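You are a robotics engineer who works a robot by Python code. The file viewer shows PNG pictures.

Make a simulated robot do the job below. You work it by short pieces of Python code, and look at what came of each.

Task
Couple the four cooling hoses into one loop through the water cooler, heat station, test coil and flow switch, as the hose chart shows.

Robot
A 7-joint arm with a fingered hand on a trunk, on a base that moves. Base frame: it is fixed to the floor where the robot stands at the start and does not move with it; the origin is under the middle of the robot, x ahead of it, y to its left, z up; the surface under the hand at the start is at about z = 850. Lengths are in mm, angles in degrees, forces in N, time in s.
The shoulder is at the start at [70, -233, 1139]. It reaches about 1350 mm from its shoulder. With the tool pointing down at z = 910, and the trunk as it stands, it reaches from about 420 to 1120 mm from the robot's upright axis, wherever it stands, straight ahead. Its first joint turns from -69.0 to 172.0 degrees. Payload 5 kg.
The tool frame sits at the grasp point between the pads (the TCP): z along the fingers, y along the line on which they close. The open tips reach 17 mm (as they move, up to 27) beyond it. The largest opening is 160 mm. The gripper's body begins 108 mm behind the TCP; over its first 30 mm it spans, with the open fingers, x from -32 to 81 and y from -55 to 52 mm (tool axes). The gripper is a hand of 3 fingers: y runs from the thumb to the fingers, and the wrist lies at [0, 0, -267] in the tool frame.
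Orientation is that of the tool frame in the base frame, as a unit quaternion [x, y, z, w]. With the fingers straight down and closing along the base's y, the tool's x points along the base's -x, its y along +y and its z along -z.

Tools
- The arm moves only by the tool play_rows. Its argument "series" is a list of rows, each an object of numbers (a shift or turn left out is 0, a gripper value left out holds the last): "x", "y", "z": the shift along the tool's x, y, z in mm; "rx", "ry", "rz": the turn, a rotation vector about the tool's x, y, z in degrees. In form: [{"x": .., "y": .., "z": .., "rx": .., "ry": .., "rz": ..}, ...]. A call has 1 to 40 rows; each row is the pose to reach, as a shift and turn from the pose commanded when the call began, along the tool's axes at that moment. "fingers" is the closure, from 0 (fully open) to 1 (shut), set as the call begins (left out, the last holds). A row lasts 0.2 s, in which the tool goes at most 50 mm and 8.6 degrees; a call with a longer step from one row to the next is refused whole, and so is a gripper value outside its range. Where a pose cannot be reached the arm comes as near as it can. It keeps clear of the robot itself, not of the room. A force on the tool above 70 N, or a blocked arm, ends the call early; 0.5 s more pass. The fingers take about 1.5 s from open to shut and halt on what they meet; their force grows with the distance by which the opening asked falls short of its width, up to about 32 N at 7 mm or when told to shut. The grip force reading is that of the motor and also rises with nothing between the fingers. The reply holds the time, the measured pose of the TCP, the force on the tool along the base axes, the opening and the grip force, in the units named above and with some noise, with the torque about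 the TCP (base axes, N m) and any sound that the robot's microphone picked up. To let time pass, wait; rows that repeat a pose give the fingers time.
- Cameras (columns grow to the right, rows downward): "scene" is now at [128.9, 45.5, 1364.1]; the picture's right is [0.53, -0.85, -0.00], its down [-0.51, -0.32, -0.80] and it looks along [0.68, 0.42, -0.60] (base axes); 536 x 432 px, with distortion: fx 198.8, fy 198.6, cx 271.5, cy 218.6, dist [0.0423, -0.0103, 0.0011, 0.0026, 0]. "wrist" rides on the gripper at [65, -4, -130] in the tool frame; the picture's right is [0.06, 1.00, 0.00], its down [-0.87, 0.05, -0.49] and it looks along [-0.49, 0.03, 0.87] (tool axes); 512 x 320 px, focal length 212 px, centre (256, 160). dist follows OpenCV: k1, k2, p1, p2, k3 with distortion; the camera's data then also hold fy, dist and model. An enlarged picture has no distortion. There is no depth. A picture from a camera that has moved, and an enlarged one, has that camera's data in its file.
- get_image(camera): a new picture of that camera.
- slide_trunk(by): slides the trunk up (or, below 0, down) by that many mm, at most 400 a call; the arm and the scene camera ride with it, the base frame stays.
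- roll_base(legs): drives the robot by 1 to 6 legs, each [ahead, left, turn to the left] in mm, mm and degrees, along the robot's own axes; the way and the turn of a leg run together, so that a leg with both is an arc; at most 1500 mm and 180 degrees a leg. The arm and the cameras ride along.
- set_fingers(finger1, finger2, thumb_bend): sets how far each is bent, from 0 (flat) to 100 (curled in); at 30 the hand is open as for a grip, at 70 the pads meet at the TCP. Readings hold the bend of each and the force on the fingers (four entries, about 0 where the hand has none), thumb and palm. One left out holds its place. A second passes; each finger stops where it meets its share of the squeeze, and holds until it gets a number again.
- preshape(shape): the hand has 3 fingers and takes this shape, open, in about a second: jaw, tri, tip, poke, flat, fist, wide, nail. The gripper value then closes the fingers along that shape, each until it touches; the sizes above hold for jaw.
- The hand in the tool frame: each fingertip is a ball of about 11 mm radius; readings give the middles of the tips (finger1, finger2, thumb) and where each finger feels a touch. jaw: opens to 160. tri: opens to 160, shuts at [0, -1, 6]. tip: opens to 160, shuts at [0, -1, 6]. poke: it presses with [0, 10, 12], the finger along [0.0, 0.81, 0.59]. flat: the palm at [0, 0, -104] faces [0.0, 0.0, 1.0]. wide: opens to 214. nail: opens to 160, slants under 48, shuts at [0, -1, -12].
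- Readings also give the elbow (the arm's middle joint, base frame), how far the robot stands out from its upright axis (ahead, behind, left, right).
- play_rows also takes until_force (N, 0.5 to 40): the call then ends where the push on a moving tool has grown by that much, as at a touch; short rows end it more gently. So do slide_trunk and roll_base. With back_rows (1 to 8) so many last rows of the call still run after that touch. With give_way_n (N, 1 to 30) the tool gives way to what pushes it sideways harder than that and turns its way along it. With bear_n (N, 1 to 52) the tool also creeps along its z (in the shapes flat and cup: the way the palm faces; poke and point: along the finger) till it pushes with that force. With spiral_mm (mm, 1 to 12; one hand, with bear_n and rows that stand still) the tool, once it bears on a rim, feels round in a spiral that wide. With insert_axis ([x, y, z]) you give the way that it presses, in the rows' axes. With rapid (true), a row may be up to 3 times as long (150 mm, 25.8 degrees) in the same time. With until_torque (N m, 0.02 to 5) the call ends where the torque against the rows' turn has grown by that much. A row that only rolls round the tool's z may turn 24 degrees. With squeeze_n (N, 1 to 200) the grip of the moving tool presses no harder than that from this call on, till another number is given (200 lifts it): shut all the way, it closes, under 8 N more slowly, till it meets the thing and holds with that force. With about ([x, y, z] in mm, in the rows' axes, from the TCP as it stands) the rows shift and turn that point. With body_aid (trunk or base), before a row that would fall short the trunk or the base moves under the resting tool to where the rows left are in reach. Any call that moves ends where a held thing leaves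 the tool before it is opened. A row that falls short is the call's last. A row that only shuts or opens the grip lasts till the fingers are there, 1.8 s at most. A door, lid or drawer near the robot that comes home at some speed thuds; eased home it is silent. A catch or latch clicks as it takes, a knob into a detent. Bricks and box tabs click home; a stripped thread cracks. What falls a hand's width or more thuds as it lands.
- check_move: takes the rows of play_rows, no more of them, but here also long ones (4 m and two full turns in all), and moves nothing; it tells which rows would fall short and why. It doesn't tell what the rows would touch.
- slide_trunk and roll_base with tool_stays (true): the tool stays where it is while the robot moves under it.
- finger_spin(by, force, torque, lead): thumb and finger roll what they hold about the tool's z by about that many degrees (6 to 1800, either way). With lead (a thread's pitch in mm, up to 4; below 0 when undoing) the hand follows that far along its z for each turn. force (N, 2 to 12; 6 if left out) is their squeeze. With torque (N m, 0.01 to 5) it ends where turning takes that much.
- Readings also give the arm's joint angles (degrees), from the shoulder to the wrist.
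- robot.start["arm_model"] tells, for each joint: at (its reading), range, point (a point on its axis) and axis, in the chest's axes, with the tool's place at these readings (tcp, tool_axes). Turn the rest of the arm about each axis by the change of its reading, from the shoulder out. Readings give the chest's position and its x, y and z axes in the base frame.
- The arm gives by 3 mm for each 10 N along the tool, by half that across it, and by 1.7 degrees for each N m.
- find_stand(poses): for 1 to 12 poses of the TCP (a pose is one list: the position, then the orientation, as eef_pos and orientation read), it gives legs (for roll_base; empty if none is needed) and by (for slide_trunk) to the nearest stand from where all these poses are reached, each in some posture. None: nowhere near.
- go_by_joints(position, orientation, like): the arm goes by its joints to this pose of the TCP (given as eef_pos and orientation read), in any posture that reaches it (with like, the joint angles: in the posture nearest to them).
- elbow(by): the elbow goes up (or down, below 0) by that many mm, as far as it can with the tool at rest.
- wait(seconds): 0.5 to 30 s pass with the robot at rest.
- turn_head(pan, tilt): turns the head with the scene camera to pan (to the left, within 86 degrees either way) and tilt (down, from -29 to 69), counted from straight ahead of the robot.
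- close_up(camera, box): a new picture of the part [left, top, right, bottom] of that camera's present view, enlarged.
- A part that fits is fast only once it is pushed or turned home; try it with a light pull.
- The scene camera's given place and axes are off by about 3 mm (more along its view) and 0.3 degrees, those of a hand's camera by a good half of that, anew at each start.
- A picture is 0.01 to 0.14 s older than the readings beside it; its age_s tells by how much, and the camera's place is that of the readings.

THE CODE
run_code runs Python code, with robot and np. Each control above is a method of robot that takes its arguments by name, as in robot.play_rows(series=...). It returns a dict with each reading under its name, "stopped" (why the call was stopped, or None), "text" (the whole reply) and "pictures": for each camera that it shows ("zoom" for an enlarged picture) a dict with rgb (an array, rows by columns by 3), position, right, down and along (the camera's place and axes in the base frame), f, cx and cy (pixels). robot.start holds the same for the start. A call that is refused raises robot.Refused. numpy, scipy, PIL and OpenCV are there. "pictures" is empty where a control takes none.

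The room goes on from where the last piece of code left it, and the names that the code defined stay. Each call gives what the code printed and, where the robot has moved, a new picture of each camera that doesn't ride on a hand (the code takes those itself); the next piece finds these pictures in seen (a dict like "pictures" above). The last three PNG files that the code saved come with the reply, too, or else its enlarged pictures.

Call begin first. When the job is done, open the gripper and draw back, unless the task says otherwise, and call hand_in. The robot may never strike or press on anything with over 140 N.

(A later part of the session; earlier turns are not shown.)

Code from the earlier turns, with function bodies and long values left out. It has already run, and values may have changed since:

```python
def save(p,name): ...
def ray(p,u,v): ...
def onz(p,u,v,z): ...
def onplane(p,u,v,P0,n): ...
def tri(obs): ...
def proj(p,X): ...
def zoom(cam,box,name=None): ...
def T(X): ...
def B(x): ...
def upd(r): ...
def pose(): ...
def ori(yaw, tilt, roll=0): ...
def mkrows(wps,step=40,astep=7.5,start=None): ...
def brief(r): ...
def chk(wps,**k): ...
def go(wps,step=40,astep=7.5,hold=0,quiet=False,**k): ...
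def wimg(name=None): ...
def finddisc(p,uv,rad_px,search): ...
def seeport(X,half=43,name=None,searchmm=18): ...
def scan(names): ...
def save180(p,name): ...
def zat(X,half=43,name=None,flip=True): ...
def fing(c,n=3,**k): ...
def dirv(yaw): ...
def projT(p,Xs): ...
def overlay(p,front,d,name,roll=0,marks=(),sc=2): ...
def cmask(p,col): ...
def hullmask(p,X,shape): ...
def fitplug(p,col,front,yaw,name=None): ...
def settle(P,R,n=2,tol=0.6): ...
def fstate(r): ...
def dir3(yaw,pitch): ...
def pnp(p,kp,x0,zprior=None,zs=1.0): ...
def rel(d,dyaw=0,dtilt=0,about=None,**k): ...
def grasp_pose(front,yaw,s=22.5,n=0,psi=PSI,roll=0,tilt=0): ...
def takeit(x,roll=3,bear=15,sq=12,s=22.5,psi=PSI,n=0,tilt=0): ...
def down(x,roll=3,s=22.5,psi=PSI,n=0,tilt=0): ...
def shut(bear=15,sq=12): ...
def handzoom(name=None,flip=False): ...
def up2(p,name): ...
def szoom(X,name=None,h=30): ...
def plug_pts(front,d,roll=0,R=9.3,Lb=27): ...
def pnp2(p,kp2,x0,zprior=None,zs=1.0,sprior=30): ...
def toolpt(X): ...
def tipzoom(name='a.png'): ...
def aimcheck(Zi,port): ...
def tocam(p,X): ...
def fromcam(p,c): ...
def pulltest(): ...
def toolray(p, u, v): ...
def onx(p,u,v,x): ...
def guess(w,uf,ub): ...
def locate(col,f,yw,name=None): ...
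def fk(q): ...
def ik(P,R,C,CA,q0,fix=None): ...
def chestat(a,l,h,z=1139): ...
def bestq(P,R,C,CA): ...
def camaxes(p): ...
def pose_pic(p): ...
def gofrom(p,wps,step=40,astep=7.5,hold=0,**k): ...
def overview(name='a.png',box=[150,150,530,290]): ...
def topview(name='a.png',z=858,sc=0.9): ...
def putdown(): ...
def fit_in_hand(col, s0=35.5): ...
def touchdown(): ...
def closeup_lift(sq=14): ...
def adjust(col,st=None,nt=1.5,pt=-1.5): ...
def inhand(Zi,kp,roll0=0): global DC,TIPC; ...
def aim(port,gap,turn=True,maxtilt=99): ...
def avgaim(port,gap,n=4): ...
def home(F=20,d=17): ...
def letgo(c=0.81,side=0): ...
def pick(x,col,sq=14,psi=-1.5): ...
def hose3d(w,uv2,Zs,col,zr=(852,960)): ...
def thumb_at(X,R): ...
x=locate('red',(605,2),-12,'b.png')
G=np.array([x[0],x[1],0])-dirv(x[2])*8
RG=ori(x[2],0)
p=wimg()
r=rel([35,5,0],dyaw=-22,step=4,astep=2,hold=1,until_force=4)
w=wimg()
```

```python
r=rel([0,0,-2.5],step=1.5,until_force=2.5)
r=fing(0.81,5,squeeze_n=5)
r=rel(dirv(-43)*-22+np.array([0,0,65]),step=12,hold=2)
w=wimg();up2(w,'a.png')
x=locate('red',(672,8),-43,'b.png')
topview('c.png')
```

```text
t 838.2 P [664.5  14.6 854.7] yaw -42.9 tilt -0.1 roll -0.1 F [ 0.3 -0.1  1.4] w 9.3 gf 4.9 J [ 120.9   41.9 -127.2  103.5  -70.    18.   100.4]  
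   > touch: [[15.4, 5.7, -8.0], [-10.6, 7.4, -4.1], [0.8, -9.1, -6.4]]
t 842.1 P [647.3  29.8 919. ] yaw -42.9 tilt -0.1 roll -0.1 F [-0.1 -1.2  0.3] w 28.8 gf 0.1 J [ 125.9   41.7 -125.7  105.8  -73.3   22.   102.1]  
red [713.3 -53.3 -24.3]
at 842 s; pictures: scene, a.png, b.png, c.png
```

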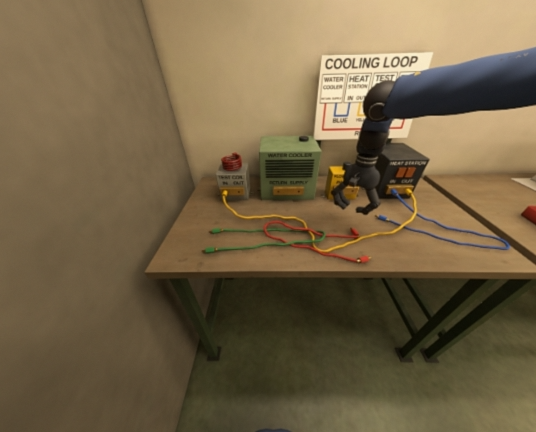

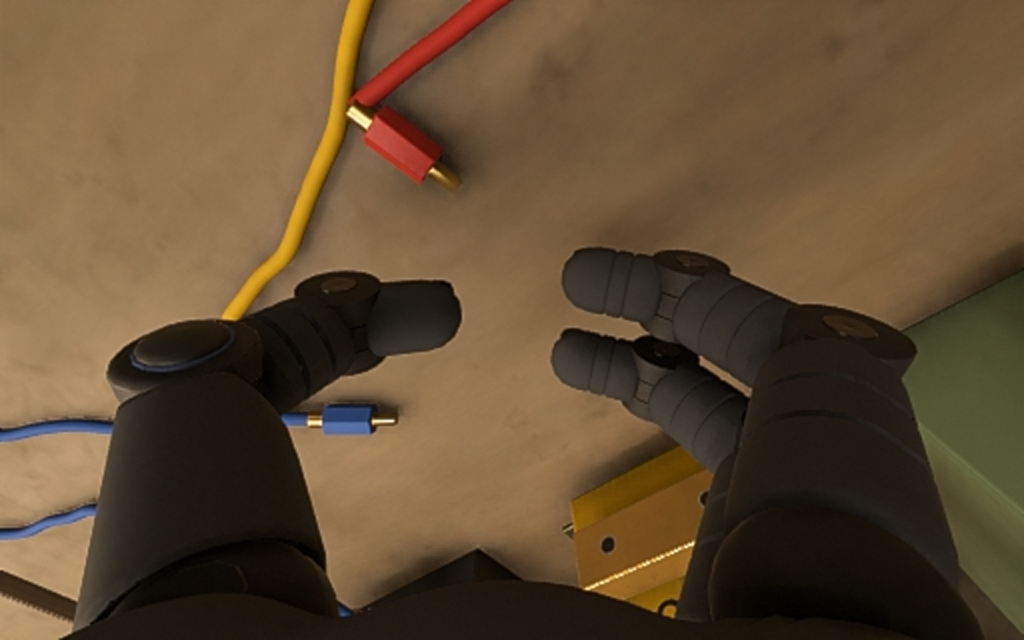

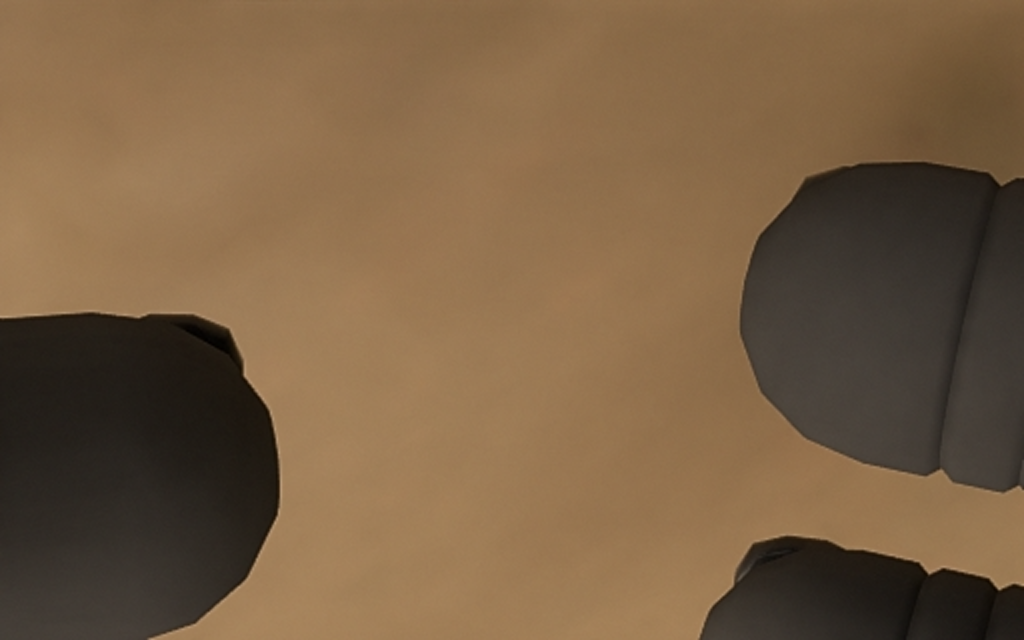

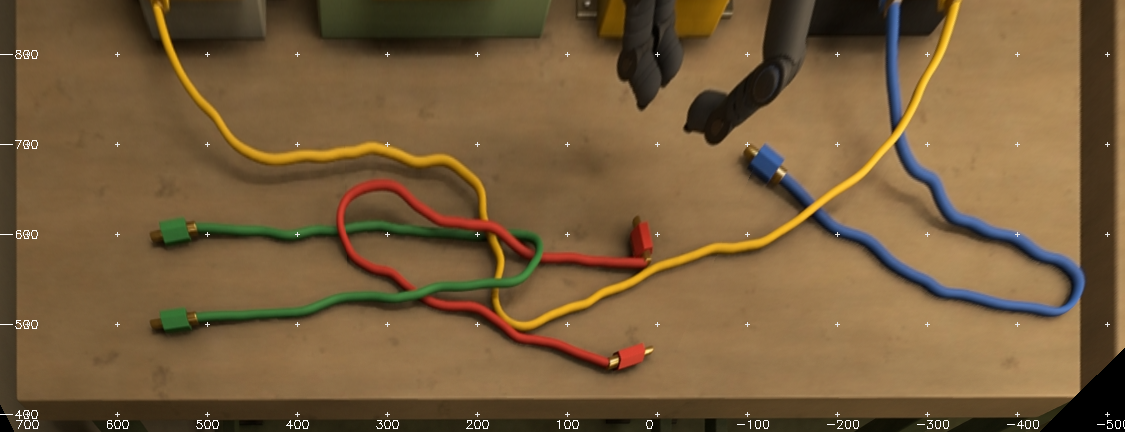

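```python
f,yw=guess(w,(432,165),(375,128));print(f,yw)
RG=ori(yw,0);G=np.array([f[0],f[1],0])-dirv(yw)*40
r=go([(B(G+[0,0,925]),RG)],step=15,hold=2)
x=locate('red',f[:2],yw,'b.png')
w=wimg();up2(w,'a.png')
```

```text
[599.6  24.8 860.3] 17.357340109352656
t 844.4 P [561.4  12.6 923.8] yaw 17.2 tilt 0.3 roll 0.1 F [0.6 0.3 0.7] w 28.8 gf 0.0 J [ 132.7   47.3 -129.6  118.3  -71.7   21.    47.4]  
red [597.9  22.4  11.7]
at 844 s; pictures: scene, b.png, a.png
```

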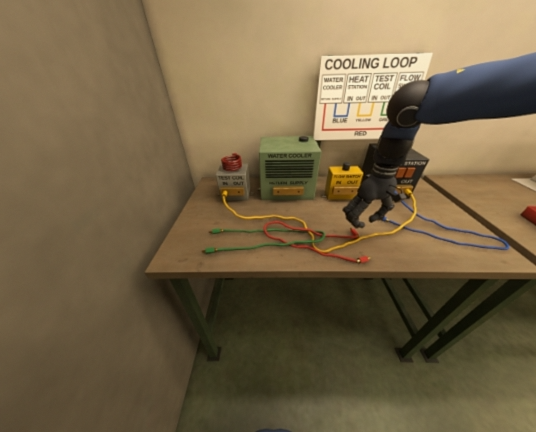

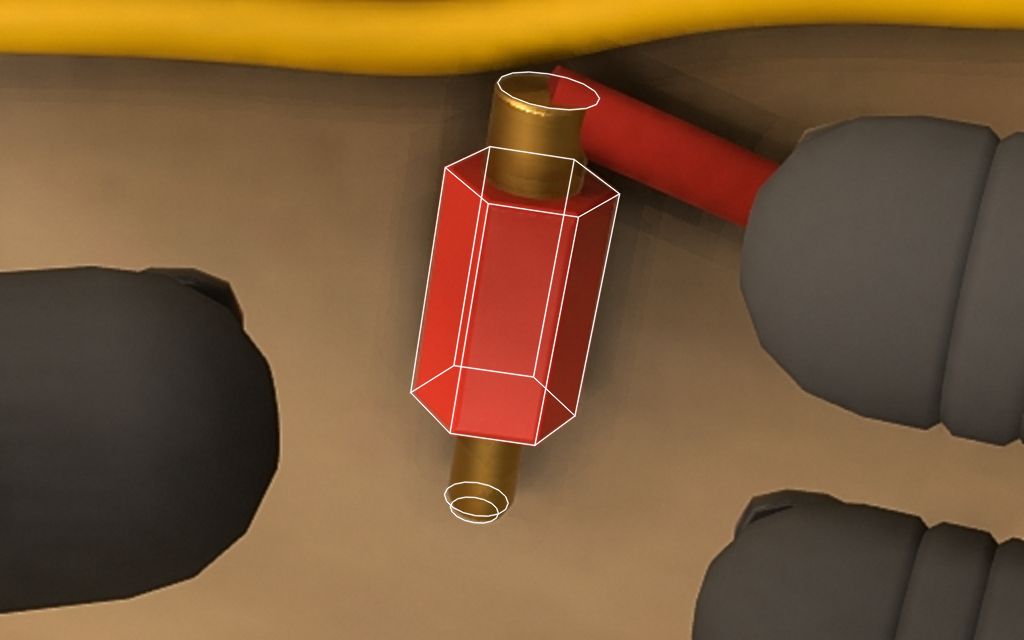

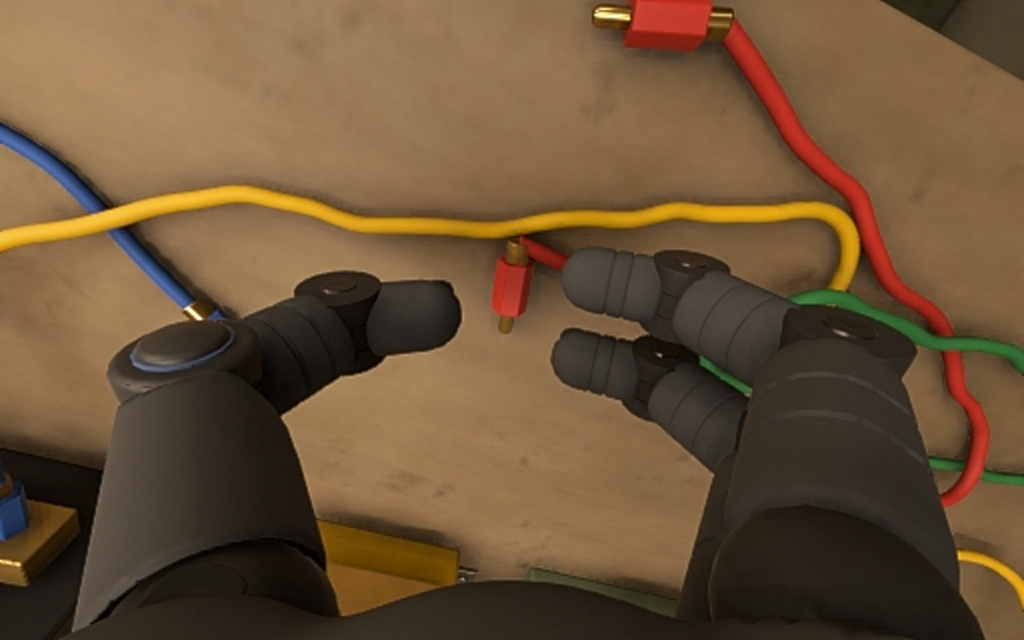

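```python
r=fing(0.77,4,squeeze_n=5);brief(r)
G=np.array([x[0],x[1],0])-dirv(x[2])*8
RG=ori(-6,0)
p=wimg()
r=gofrom(p,[(B(G+[0,0,890]),RG),(B(G+[0,0,853]),RG)],step=6,hold=2,until_force=3)
w=wimg();up2(w,'a.png')
r=upd(robot.play_rows(series=[dict(z=0)]*8,fingers=1.0,squeeze_n=5));fstate(r);brief(r)
w=wimg();up2(w,'b.png')
```

```text
t 845.8 P [561.5  12.5 923.8] yaw 17.2 tilt -0.1 roll 0.1 F [ 0.8 -0.6 -0.2] w 34.4 gf 0.1 J [ 132.6   47.3 -129.6  118.2  -71.7   21.    47.5]  
t 849.7 P [589.7  23.  852. ] yaw -5.6 tilt -0.1 roll -0.1 F [-0.8 -0.2 -0.1] w 34.4 gf 0.1 J [ 124.7   45.2 -129.3  114.8  -68.4   15.9   69.9]  
tips [[14.4, 13.1, -12.5], [-15.7, 13.5, -11.5], [-0.2, -19.4, -12.6]] ff [1.9, 2.0, 0.1, 0.0, 4.2, 0.1] touch [[13.7, 5.1, -6.6], [-16.5, 5.1, -7.4], [2.8, -9.8, -6.4]] w 8.1 gf 5.4
t 852.5 P [589.7  23.  852.3] yaw -5.6 tilt -0.1 roll -0.1 F [ 0.5 -0.5  1.2] w 8.1 gf 5.4 J [ 124.7   45.3 -129.3  114.8  -68.4   15.9   69.9]  
   > touch: [[13.7, 5.1, -6.6], [-16.5, 5.1, -7.4], [2.8, -9.8, -6.4]]
at 853 s; pictures: scene, a.png, b.png
```

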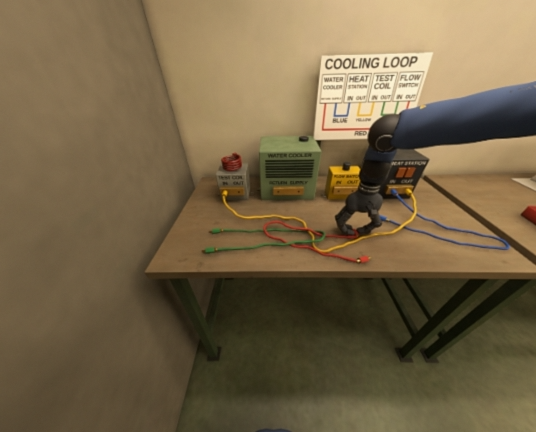

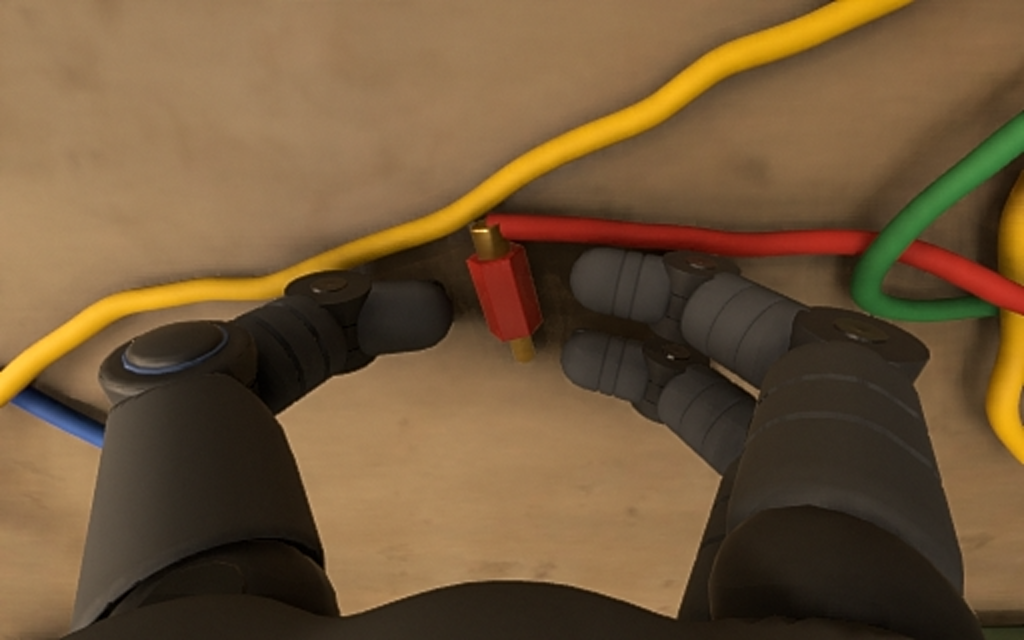

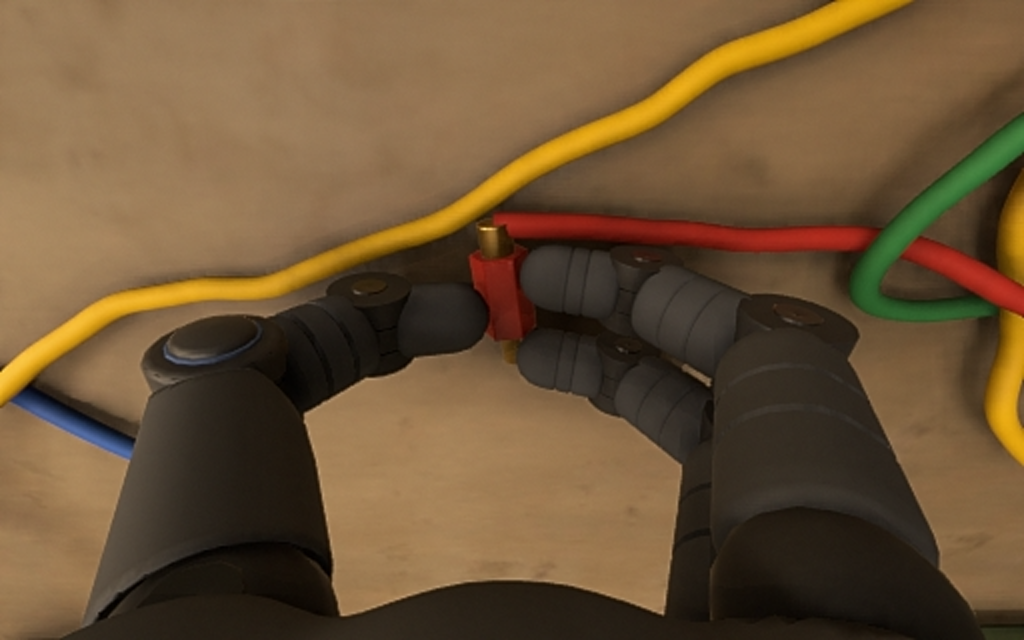

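```python
r=rel([40,-3,1.5],dyaw=-18,step=4,astep=2,until_force=4);fstate(r)
r=rel([35,-10,0],dyaw=-30,step=4,astep=2.5,hold=1,until_force=4);fstate(r)
r=rel([0,0,-2.0],step=1,until_force=2.0)
w=wimg();up2(w,'a.png')
r=fing(0.885,5,squeeze_n=5);brief(r);fstate(r)
w=wimg();up2(w,'b.png')
```

```text
t 855.1 P [631.9  20.6 853.6] yaw -23.6 tilt -0.1 roll -0.2 F [-0.1 -0.1  0.1] w 7.8 gf 4.8 J [ 122.5   43.3 -128.   108.8  -69.3   17.    84.5]  
   > touch: [[10.8, 5.0, -5.3], [-16.6, 4.7, -4.9], [3.4, -9.6, -5.9]]
tips [[14.8, 12.5, -12.1], [-15.7, 13.5, -11.5], [-0.2, -19.4, -12.6]] ff [2.7, 1.5, 0.0, 0.1, 4.1, 0.0] touch [[10.8, 5.0, -5.3], [-16.6, 4.7, -4.9], [3.4, -9.6, -5.9]] w 7.8 gf 4.8
t 858.1 P [666.6  11.3 854.4] yaw -53.9 tilt -0.2 roll -0.1 F [-1.   0.5  0.1] w 7.8 gf 5.1 J [ 120.    42.6 -126.   103.1  -70.8   17.7  110.4]  
   > touch: [[10.5, 5.1, -5.3], [-16.8, 5.0, -5.6], [2.7, -9.8, -6.9]]
tips [[14.8, 12.7, -12.3], [-15.7, 13.5, -11.5], [-0.2, -19.4, -12.6]] ff [2.8, 1.5, 0.0, 0.0, 4.2, 0.0] touch [[10.5, 5.1, -5.3], [-16.8, 5.0, -5.6], [2.7, -9.8, -6.9]] w 7.8 gf 5.1
t 858.9 P [666.7  10.5 854.2] yaw -53.8 tilt -0.1 roll -0.0 F [-0.4  0.7  1.4] w 7.8 gf 4.3 J [ 120.    42.7 -126.   103.2  -70.8   17.6  110.3]  
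   > touch: [[10.6, 5.1, -4.7], [-16.1, 5.7, -5.8], [2.8, -9.6, -5.5]]
t 860.6 P [666.3  10.7 852.8] yaw -53.8 tilt -0.2 roll -0.1 F [-0.8  0.3  0.2] w 18.1 gf 0.2 J [ 120.    42.7 -126.   103.2  -70.8   17.6  110.3]  
tips [[15.2, 19.4, -12.5], [-14.7, 18.7, -12.3], [0.1, -20.2, -13.1]] ff [0.1, 0.0, 0.0, 0.0, 0.0, 0.1] touch None w 18.1 gf 0.2
at 861 s; pictures: scene, a.png, b.png
```

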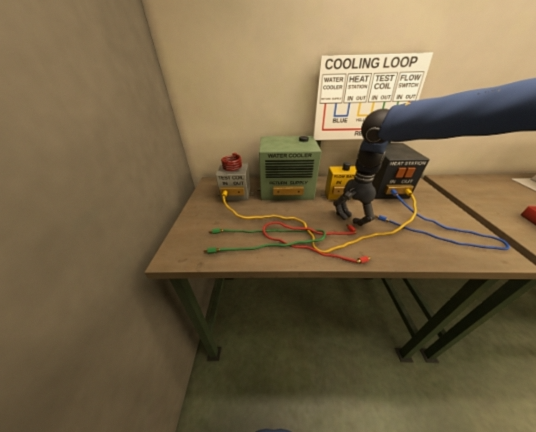

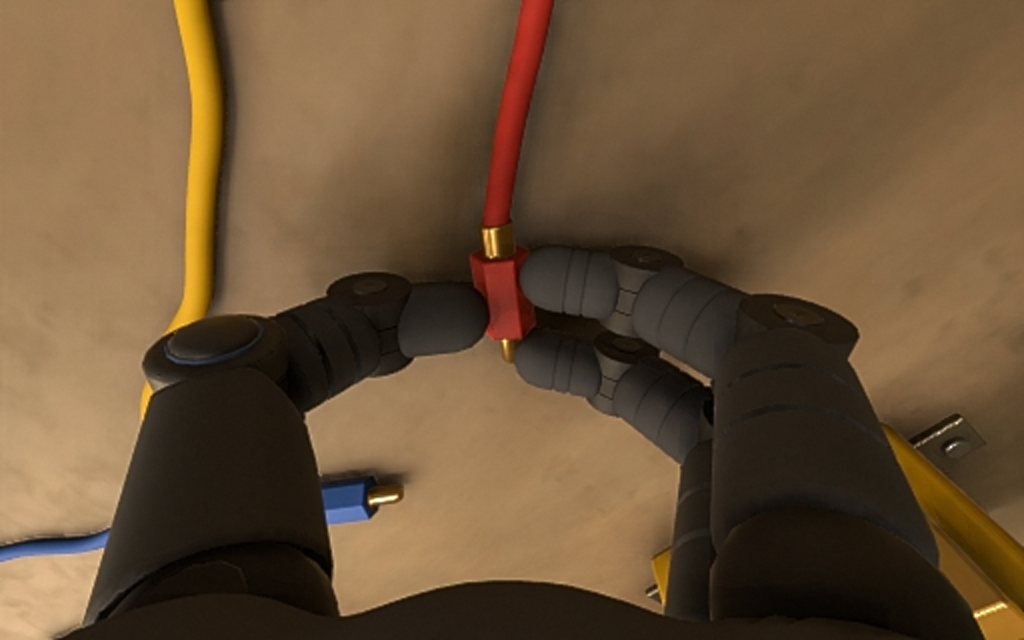

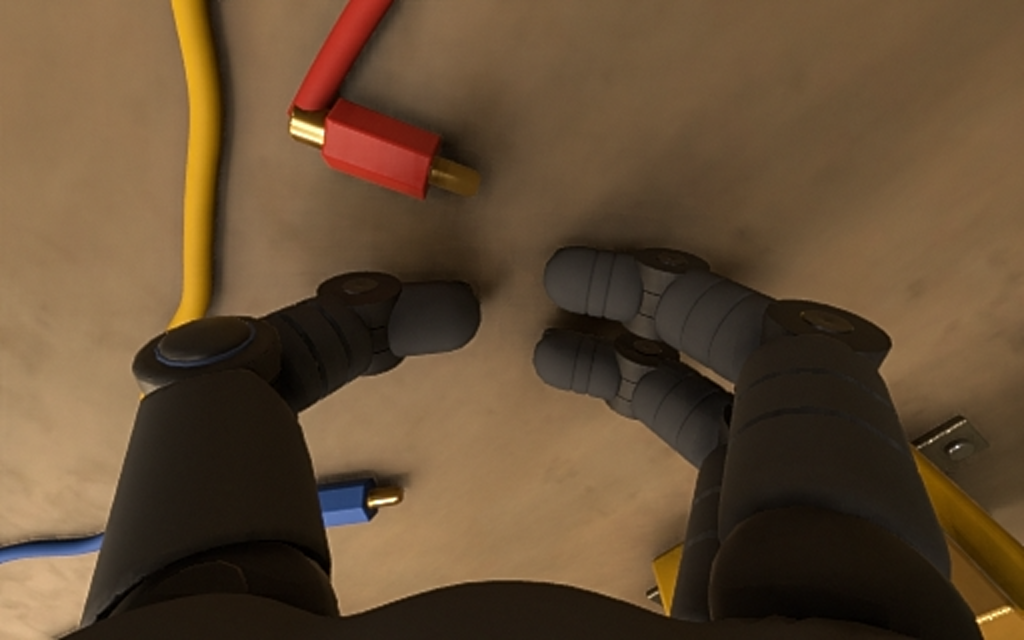

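```python
f,yw=guess(w,(432,170),(332,128));print(f,yw)
r=fing(0.77,3,squeeze_n=5)
r=rel([0,0,60],step=12)
RG=ori(yw,0);G=np.array([f[0],f[1],0])-dirv(yw)*25
r=go([(B(G+[0,0,925]),RG)],step=15,hold=2)
x=locate('red',f[:2],yw,'b.png')
w=wimg();up2(w,'a.png')
```

```text
[620.6  29.2 860.3] 17.341757196795143
t 863.5 P [665.4   9.8 912.9] yaw -53.6 tilt -0.3 roll 0.2 F [0.3 0.5 0.5] w 34.5 gf 0.1 J [ 124.3   42.5 -125.1  102.7  -74.3   21.5  109.2]  
t 866.3 P [596.9  20.5 926. ] yaw 17.2 tilt 0.0 roll -0.3 F [ 0.4  0.  -0.7] w 34.5 gf 0.1 J [ 131.4   43.9 -130.   113.5  -70.8   22.1   46. ]  
red [619.1  30.   19.9]
at 866 s; pictures: scene, b.png, a.png
```

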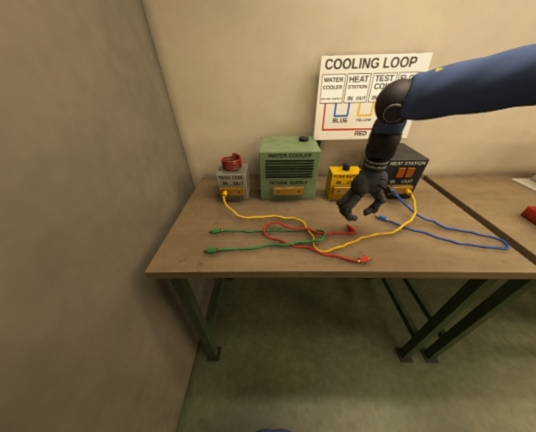

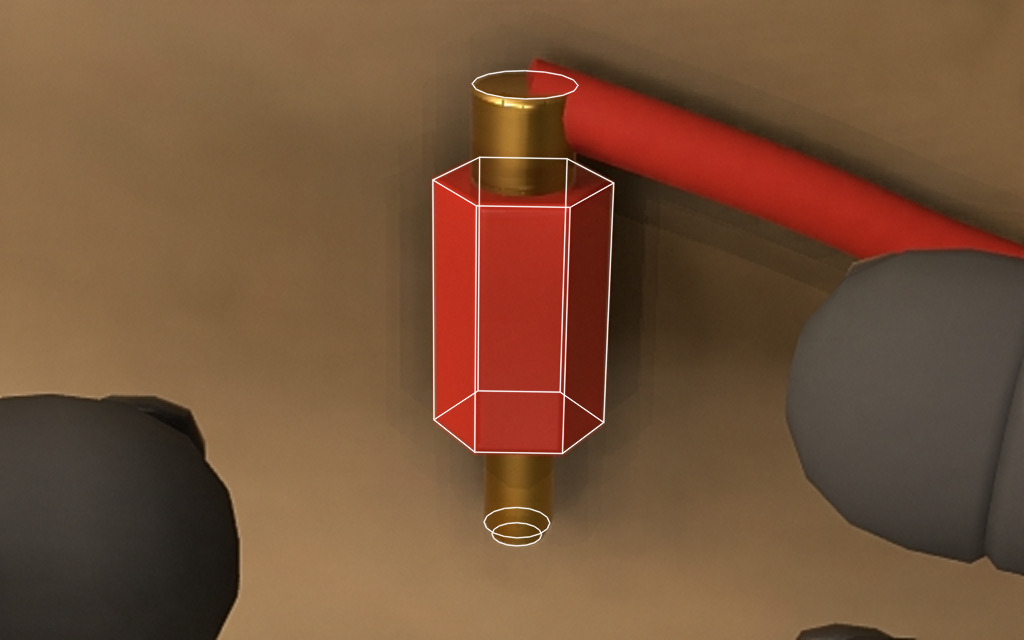

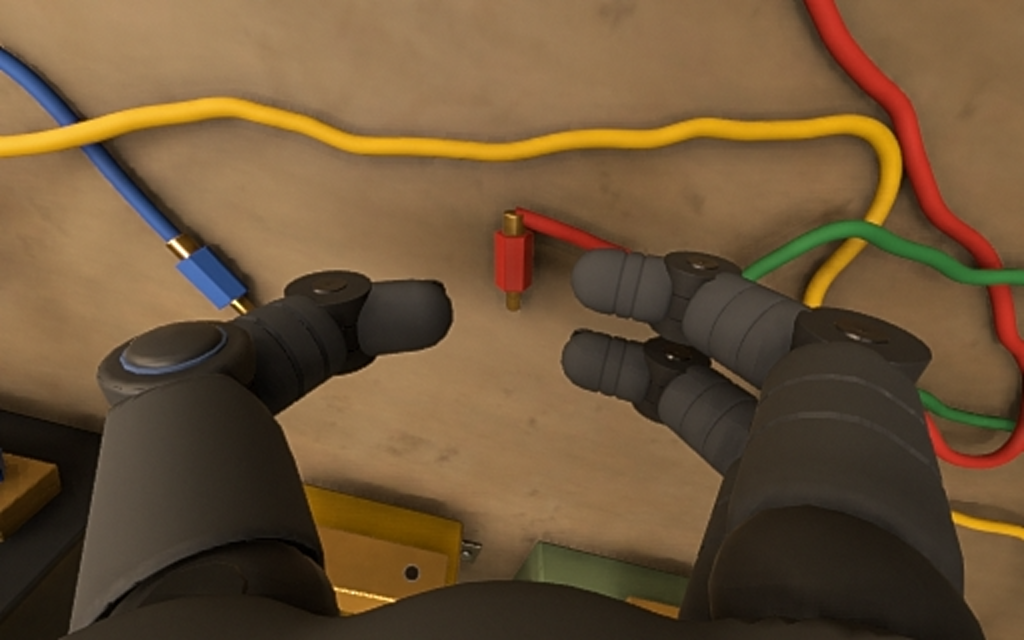

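```python
G=np.array([x[0],x[1],0])-dirv(x[2])*10
RG=ori(0,0,0.5)
p=wimg()
r=gofrom(p,[(B(G+[0,0,890]),RG),(B(G+[0,0,855]),RG)],step=6,hold=2,until_force=3)
w=wimg();up2(w,'b.png')
touchdown()
r=closeup_lift(8)
w=wimg();up2(w,'c.png')
```

```text
t 869.8 P [610.   28.5 853.5] yaw 0.3 tilt -0.3 roll 0.9 F [0.  0.3 0.4] w 34.5 gf 0.0 J [ 124.    44.  -129.3  111.9  -67.5   17.1   62.8]  
t 872.0 P [610.9  27.3 849.7] yaw 0.2 tilt -0.4 roll 0.9 F [-0.5 -0.9  5.2] w 37.1 gf 0.0 J [ 123.5   44.  -129.2  111.7  -67.4   17.    62.6]  
   > touch: [-, -, [0.2, -31.1, -2.6]]
tips [[15.1, 13.7, -12.1], [-14.8, 15.6, -11.4], [0.1, -20.2, -14.3]] ff [2.7, 3.5, 0.1, 0.0, 7.9, 0.1] touch [[14.5, 7.6, -8.6], [-14.7, 8.5, -8.2], [1.3, -16.7, -7.4]] w 12.4 gf 4.8
t 877.1 P [610.3  27.5 857.4] yaw 0.4 tilt -0.2 roll 0.7 F [-0.1 -0.5 -1.1] w 9.6 gf 4.7 J [ 124.1   44.2 -128.8  111.9  -68.1   17.3   62.6]  
   > touch: [[14.2, 4.3, -8.1], [-15.1, 5.6, -9.9], [0.3, -11.0, -9.7]]
tips [[14.5, 12.8, -12.0], [-14.3, 12.7, -11.7], [-0.1, -19.9, -13.1]] ff [2.7, 2.1, 0.0, 0.0, 4.5, 0.0] touch [[14.2, 4.3, -8.1], [-15.1, 5.6, -9.9], [0.3, -11.0, -9.7]] w 9.6 gf 4.7
tips [[14.5, 12.8, -12.0], [-15.8, 12.5, -10.6], [0.7, -18.3, -13.9]] ff [4.3, 3.7, 0.1, 0.0, 7.5, 0.0] touch [[14.3, 4.9, -8.9], [-14.7, 5.5, -9.2], [1.8, -11.0, -9.0]] w 8.2 gf 7.7
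at 880 s; pictures: scene, b.png, a.png, c.png
```

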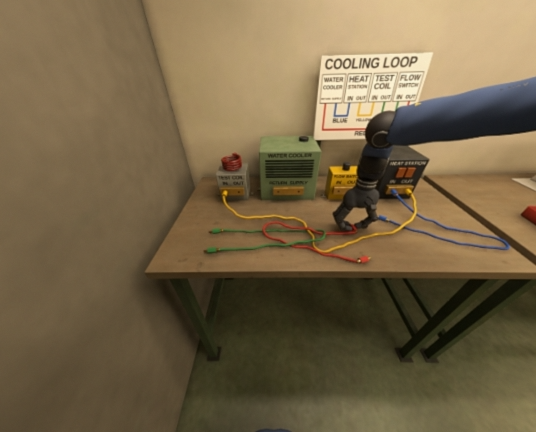

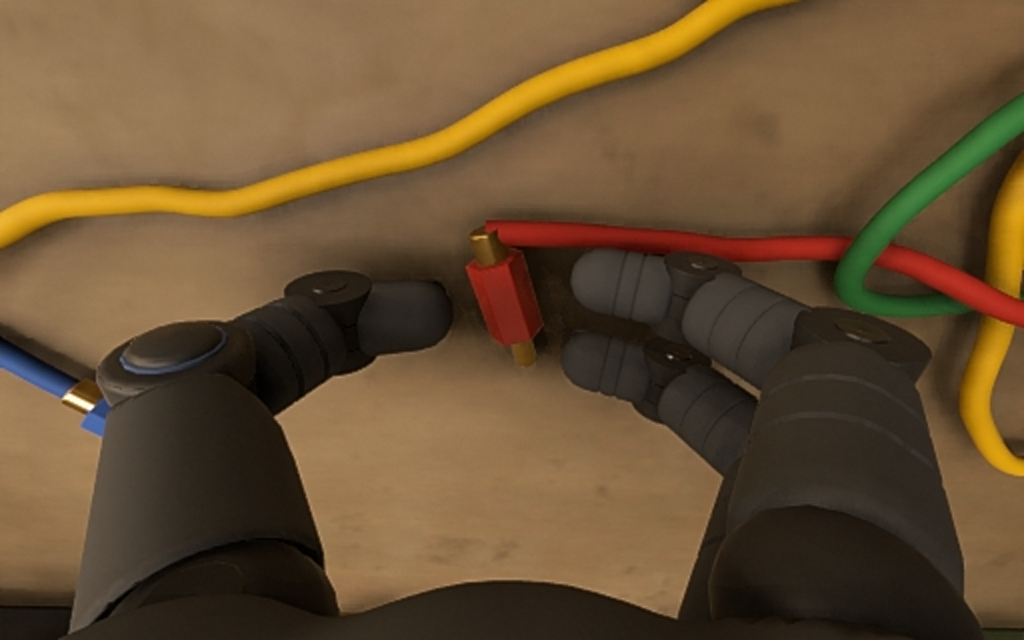

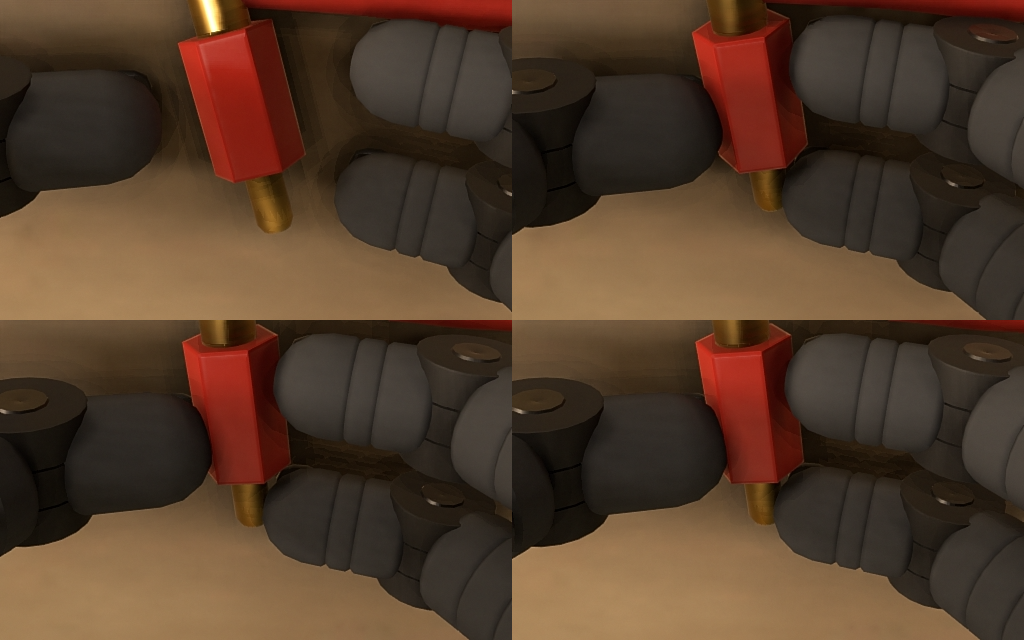

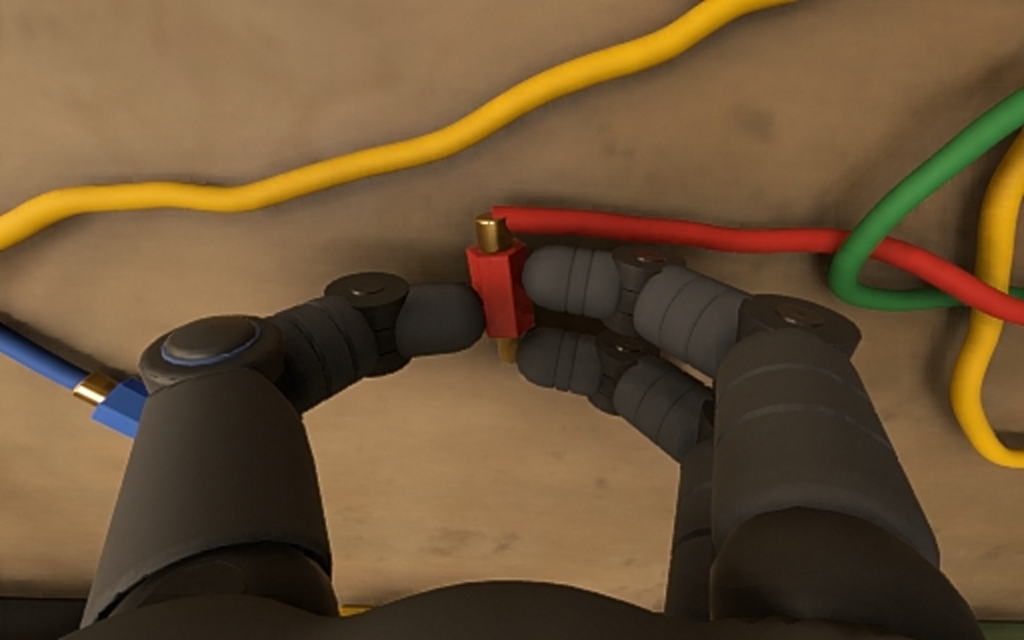

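```python
r=go([(B([610,24,872]),ori(-10,0)),(B([604,-8,875]),ori(-50,0)),(B([582,-35,875]),ori(-88,0))],step=6,astep=3,until_force=4);fstate(r)
r=go([(B([555,-110,875]),ori(-96,0))],step=5,astep=3,hold=1,until_force=3);fstate(r)
w=wimg();up2(w,'a.png');topview('b.png')
```

```text
t 886.7 P [581.8 -34.1 875.8] yaw -88.2 tilt 0.0 roll 0.0 F [ 0.1  1.  -0.1] w 7.2 gf 8.5 J [ 124.    52.3 -124.4  114.1  -76.    15.4  145.8]  
   > touch: [[14.7, 5.1, -4.6], [-14.9, 3.5, -8.7], [4.1, -9.7, -5.1]]
tips [[15.6, 12.7, -10.6], [-15.6, 11.1, -10.7], [0.1, -17.5, -14.4]] ff [4.4, 2.2, 0.0, 0.0, 7.2, 0.0] touch [[14.7, 5.1, -4.6], [-14.9, 3.5, -8.7], [4.1, -9.7, -5.1]] w 7.2 gf 8.5
t 890.5 P [ 554.2 -111.2  875.1] yaw -96.1 tilt 0.1 roll -0.1 F [-0.6  1.1 -0.7] w 6.0 gf 8.1 J [ 127.2   60.  -127.   114.8  -79.3   14.1  146.4]  
   > touch: [[11.0, 5.1, -4.7], [-15.6, 2.5, -8.1], [3.3, -10.2, -5.9]]
tips [[15.6, 12.7, -10.6], [-13.9, 10.9, -11.5], [0.1, -18.1, -12.4]] ff [5.2, 2.1, 0.1, 0.0, 6.5, 0.1] touch [[11.0, 5.1, -4.7], [-15.6, 2.5, -8.1], [3.3, -10.2, -5.9]] w 6.0 gf 8.1
at 891 s; pictures: scene, a.png, b.png
```

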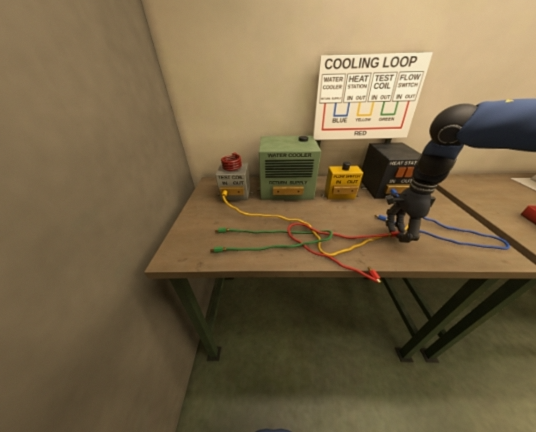

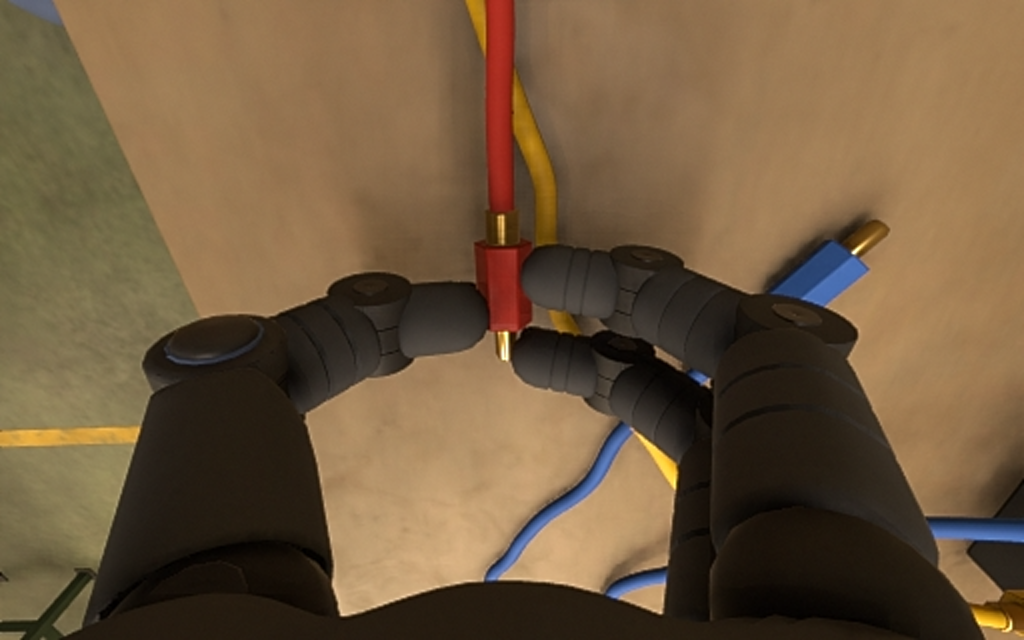

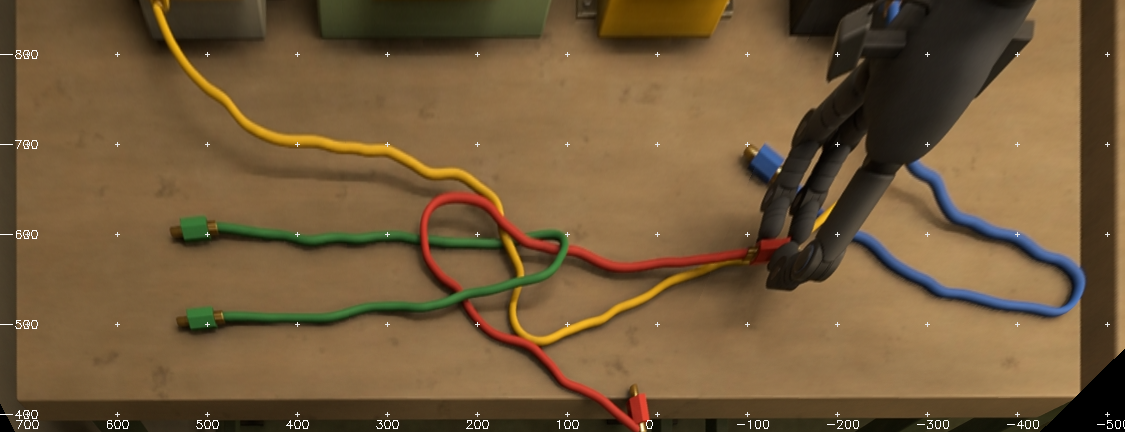

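```python
szoom(np.array([430,40,855]),'a.png',110)
szoom(np.array([560,160,855]),'b.png',140)
```

```text
at 891 s; pictures: a.png, b.png
```

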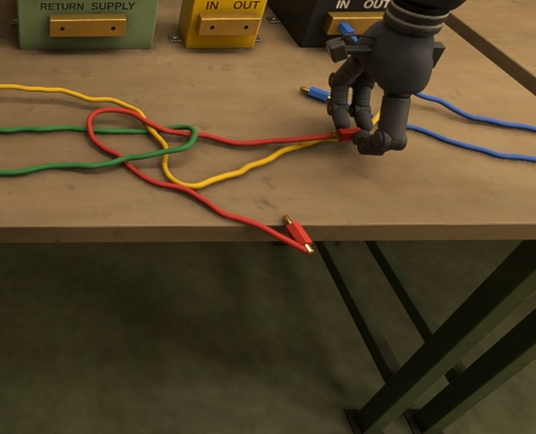

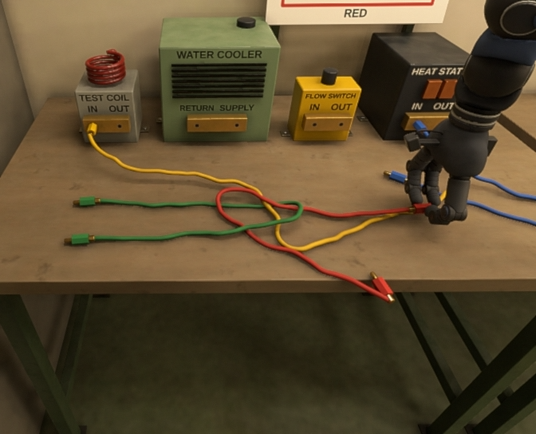

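```python
r=go([(B([600,-60,877]),ori(-80,0)),(B([640,-15,877]),ori(-62,0))],step=5,astep=3,hold=1,until_force=3);fstate(r)
w=wimg();up2(w,'a.png');topview('b.png')
```

```text
t 896.5 P [640.9 -15.  876.3] yaw -62.0 tilt 0.1 roll 0.3 F [ 1.  -0.6 -0.8] w 5.9 gf 7.7 J [ 122.4   46.5 -125.1  106.5  -73.7   17.1  117.8]  
   > touch: [[11.7, 4.9, -3.7], [-15.3, 3.9, -8.2], [4.6, -10.3, -3.7]]
tips [[15.6, 12.7, -10.6], [-15.2, 12.2, -11.0], [0.1, -18.1, -12.4]] ff [6.3, 2.1, 0.1, 0.1, 8.1, 0.0] touch [[11.7, 4.9, -3.7], [-15.3, 3.9, -8.2], [4.6, -10.3, -3.7]] w 5.9 gf 7.7
at 897 s; pictures: scene, a.png, b.png
```

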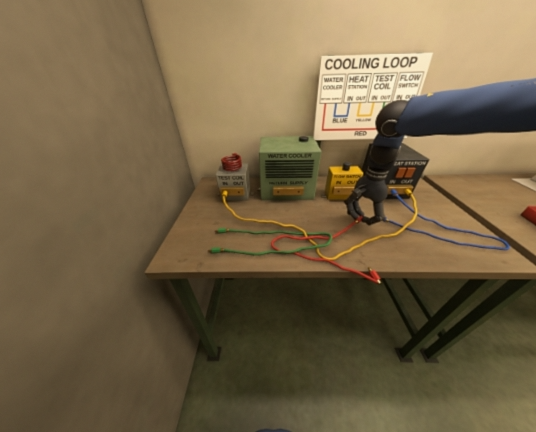

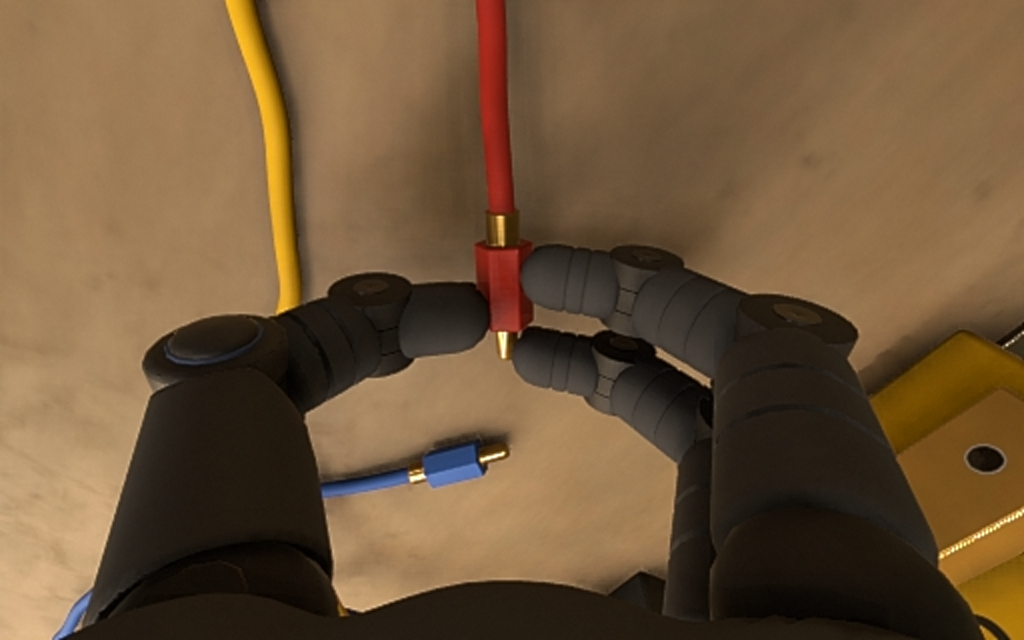

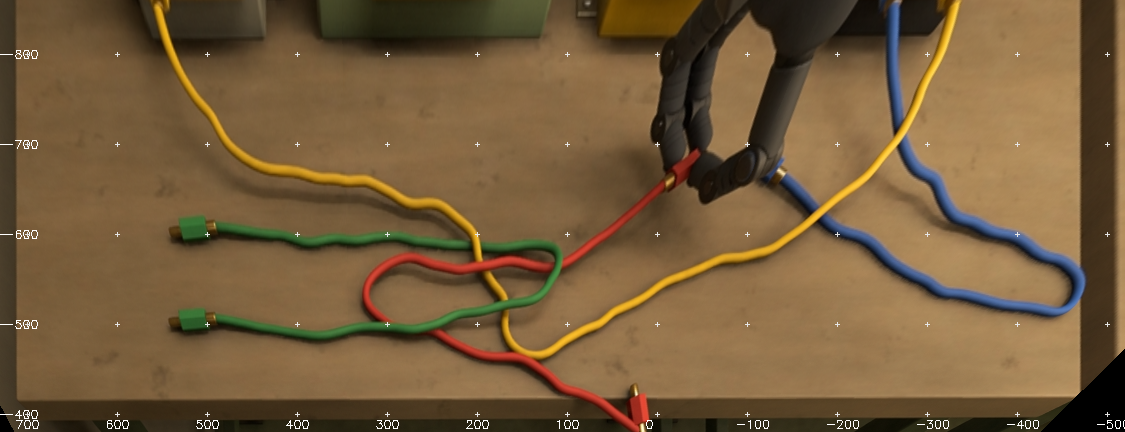

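```python
r=go([(B([690,20,872]),ori(-45,0)),(B([720,60,872]),ori(-30,0))],step=5,astep=3,hold=1,until_force=3);fstate(r)
w=wimg();up2(w,'a.png');topview('b.png');szoom(np.array([470,100,855]),'c.png',130)
```

```text
t 902.2 P [719.9  60.6 873.3] yaw -30.3 tilt -0.2 roll 0.1 F [ 0.8  0.6 -0.2] w 5.9 gf 7.9 J [ 120.2   34.5 -127.3   95.3  -68.7   22.6   87.4]  
   > touch: [[11.3, 4.7, -4.7], [-14.6, 4.6, -7.0], [4.4, -10.7, -4.5]]
tips [[15.6, 12.7, -10.6], [-15.2, 12.2, -11.0], [0.1, -18.1, -12.4]] ff [6.5, 1.8, 0.1, 0.0, 8.6, 0.1] touch [[11.3, 4.7, -4.7], [-14.6, 4.6, -7.0], [4.4, -10.7, -4.5]] w 5.9 gf 7.9
at 905 s; pictures: scene, a.png, b.png, c.png
```

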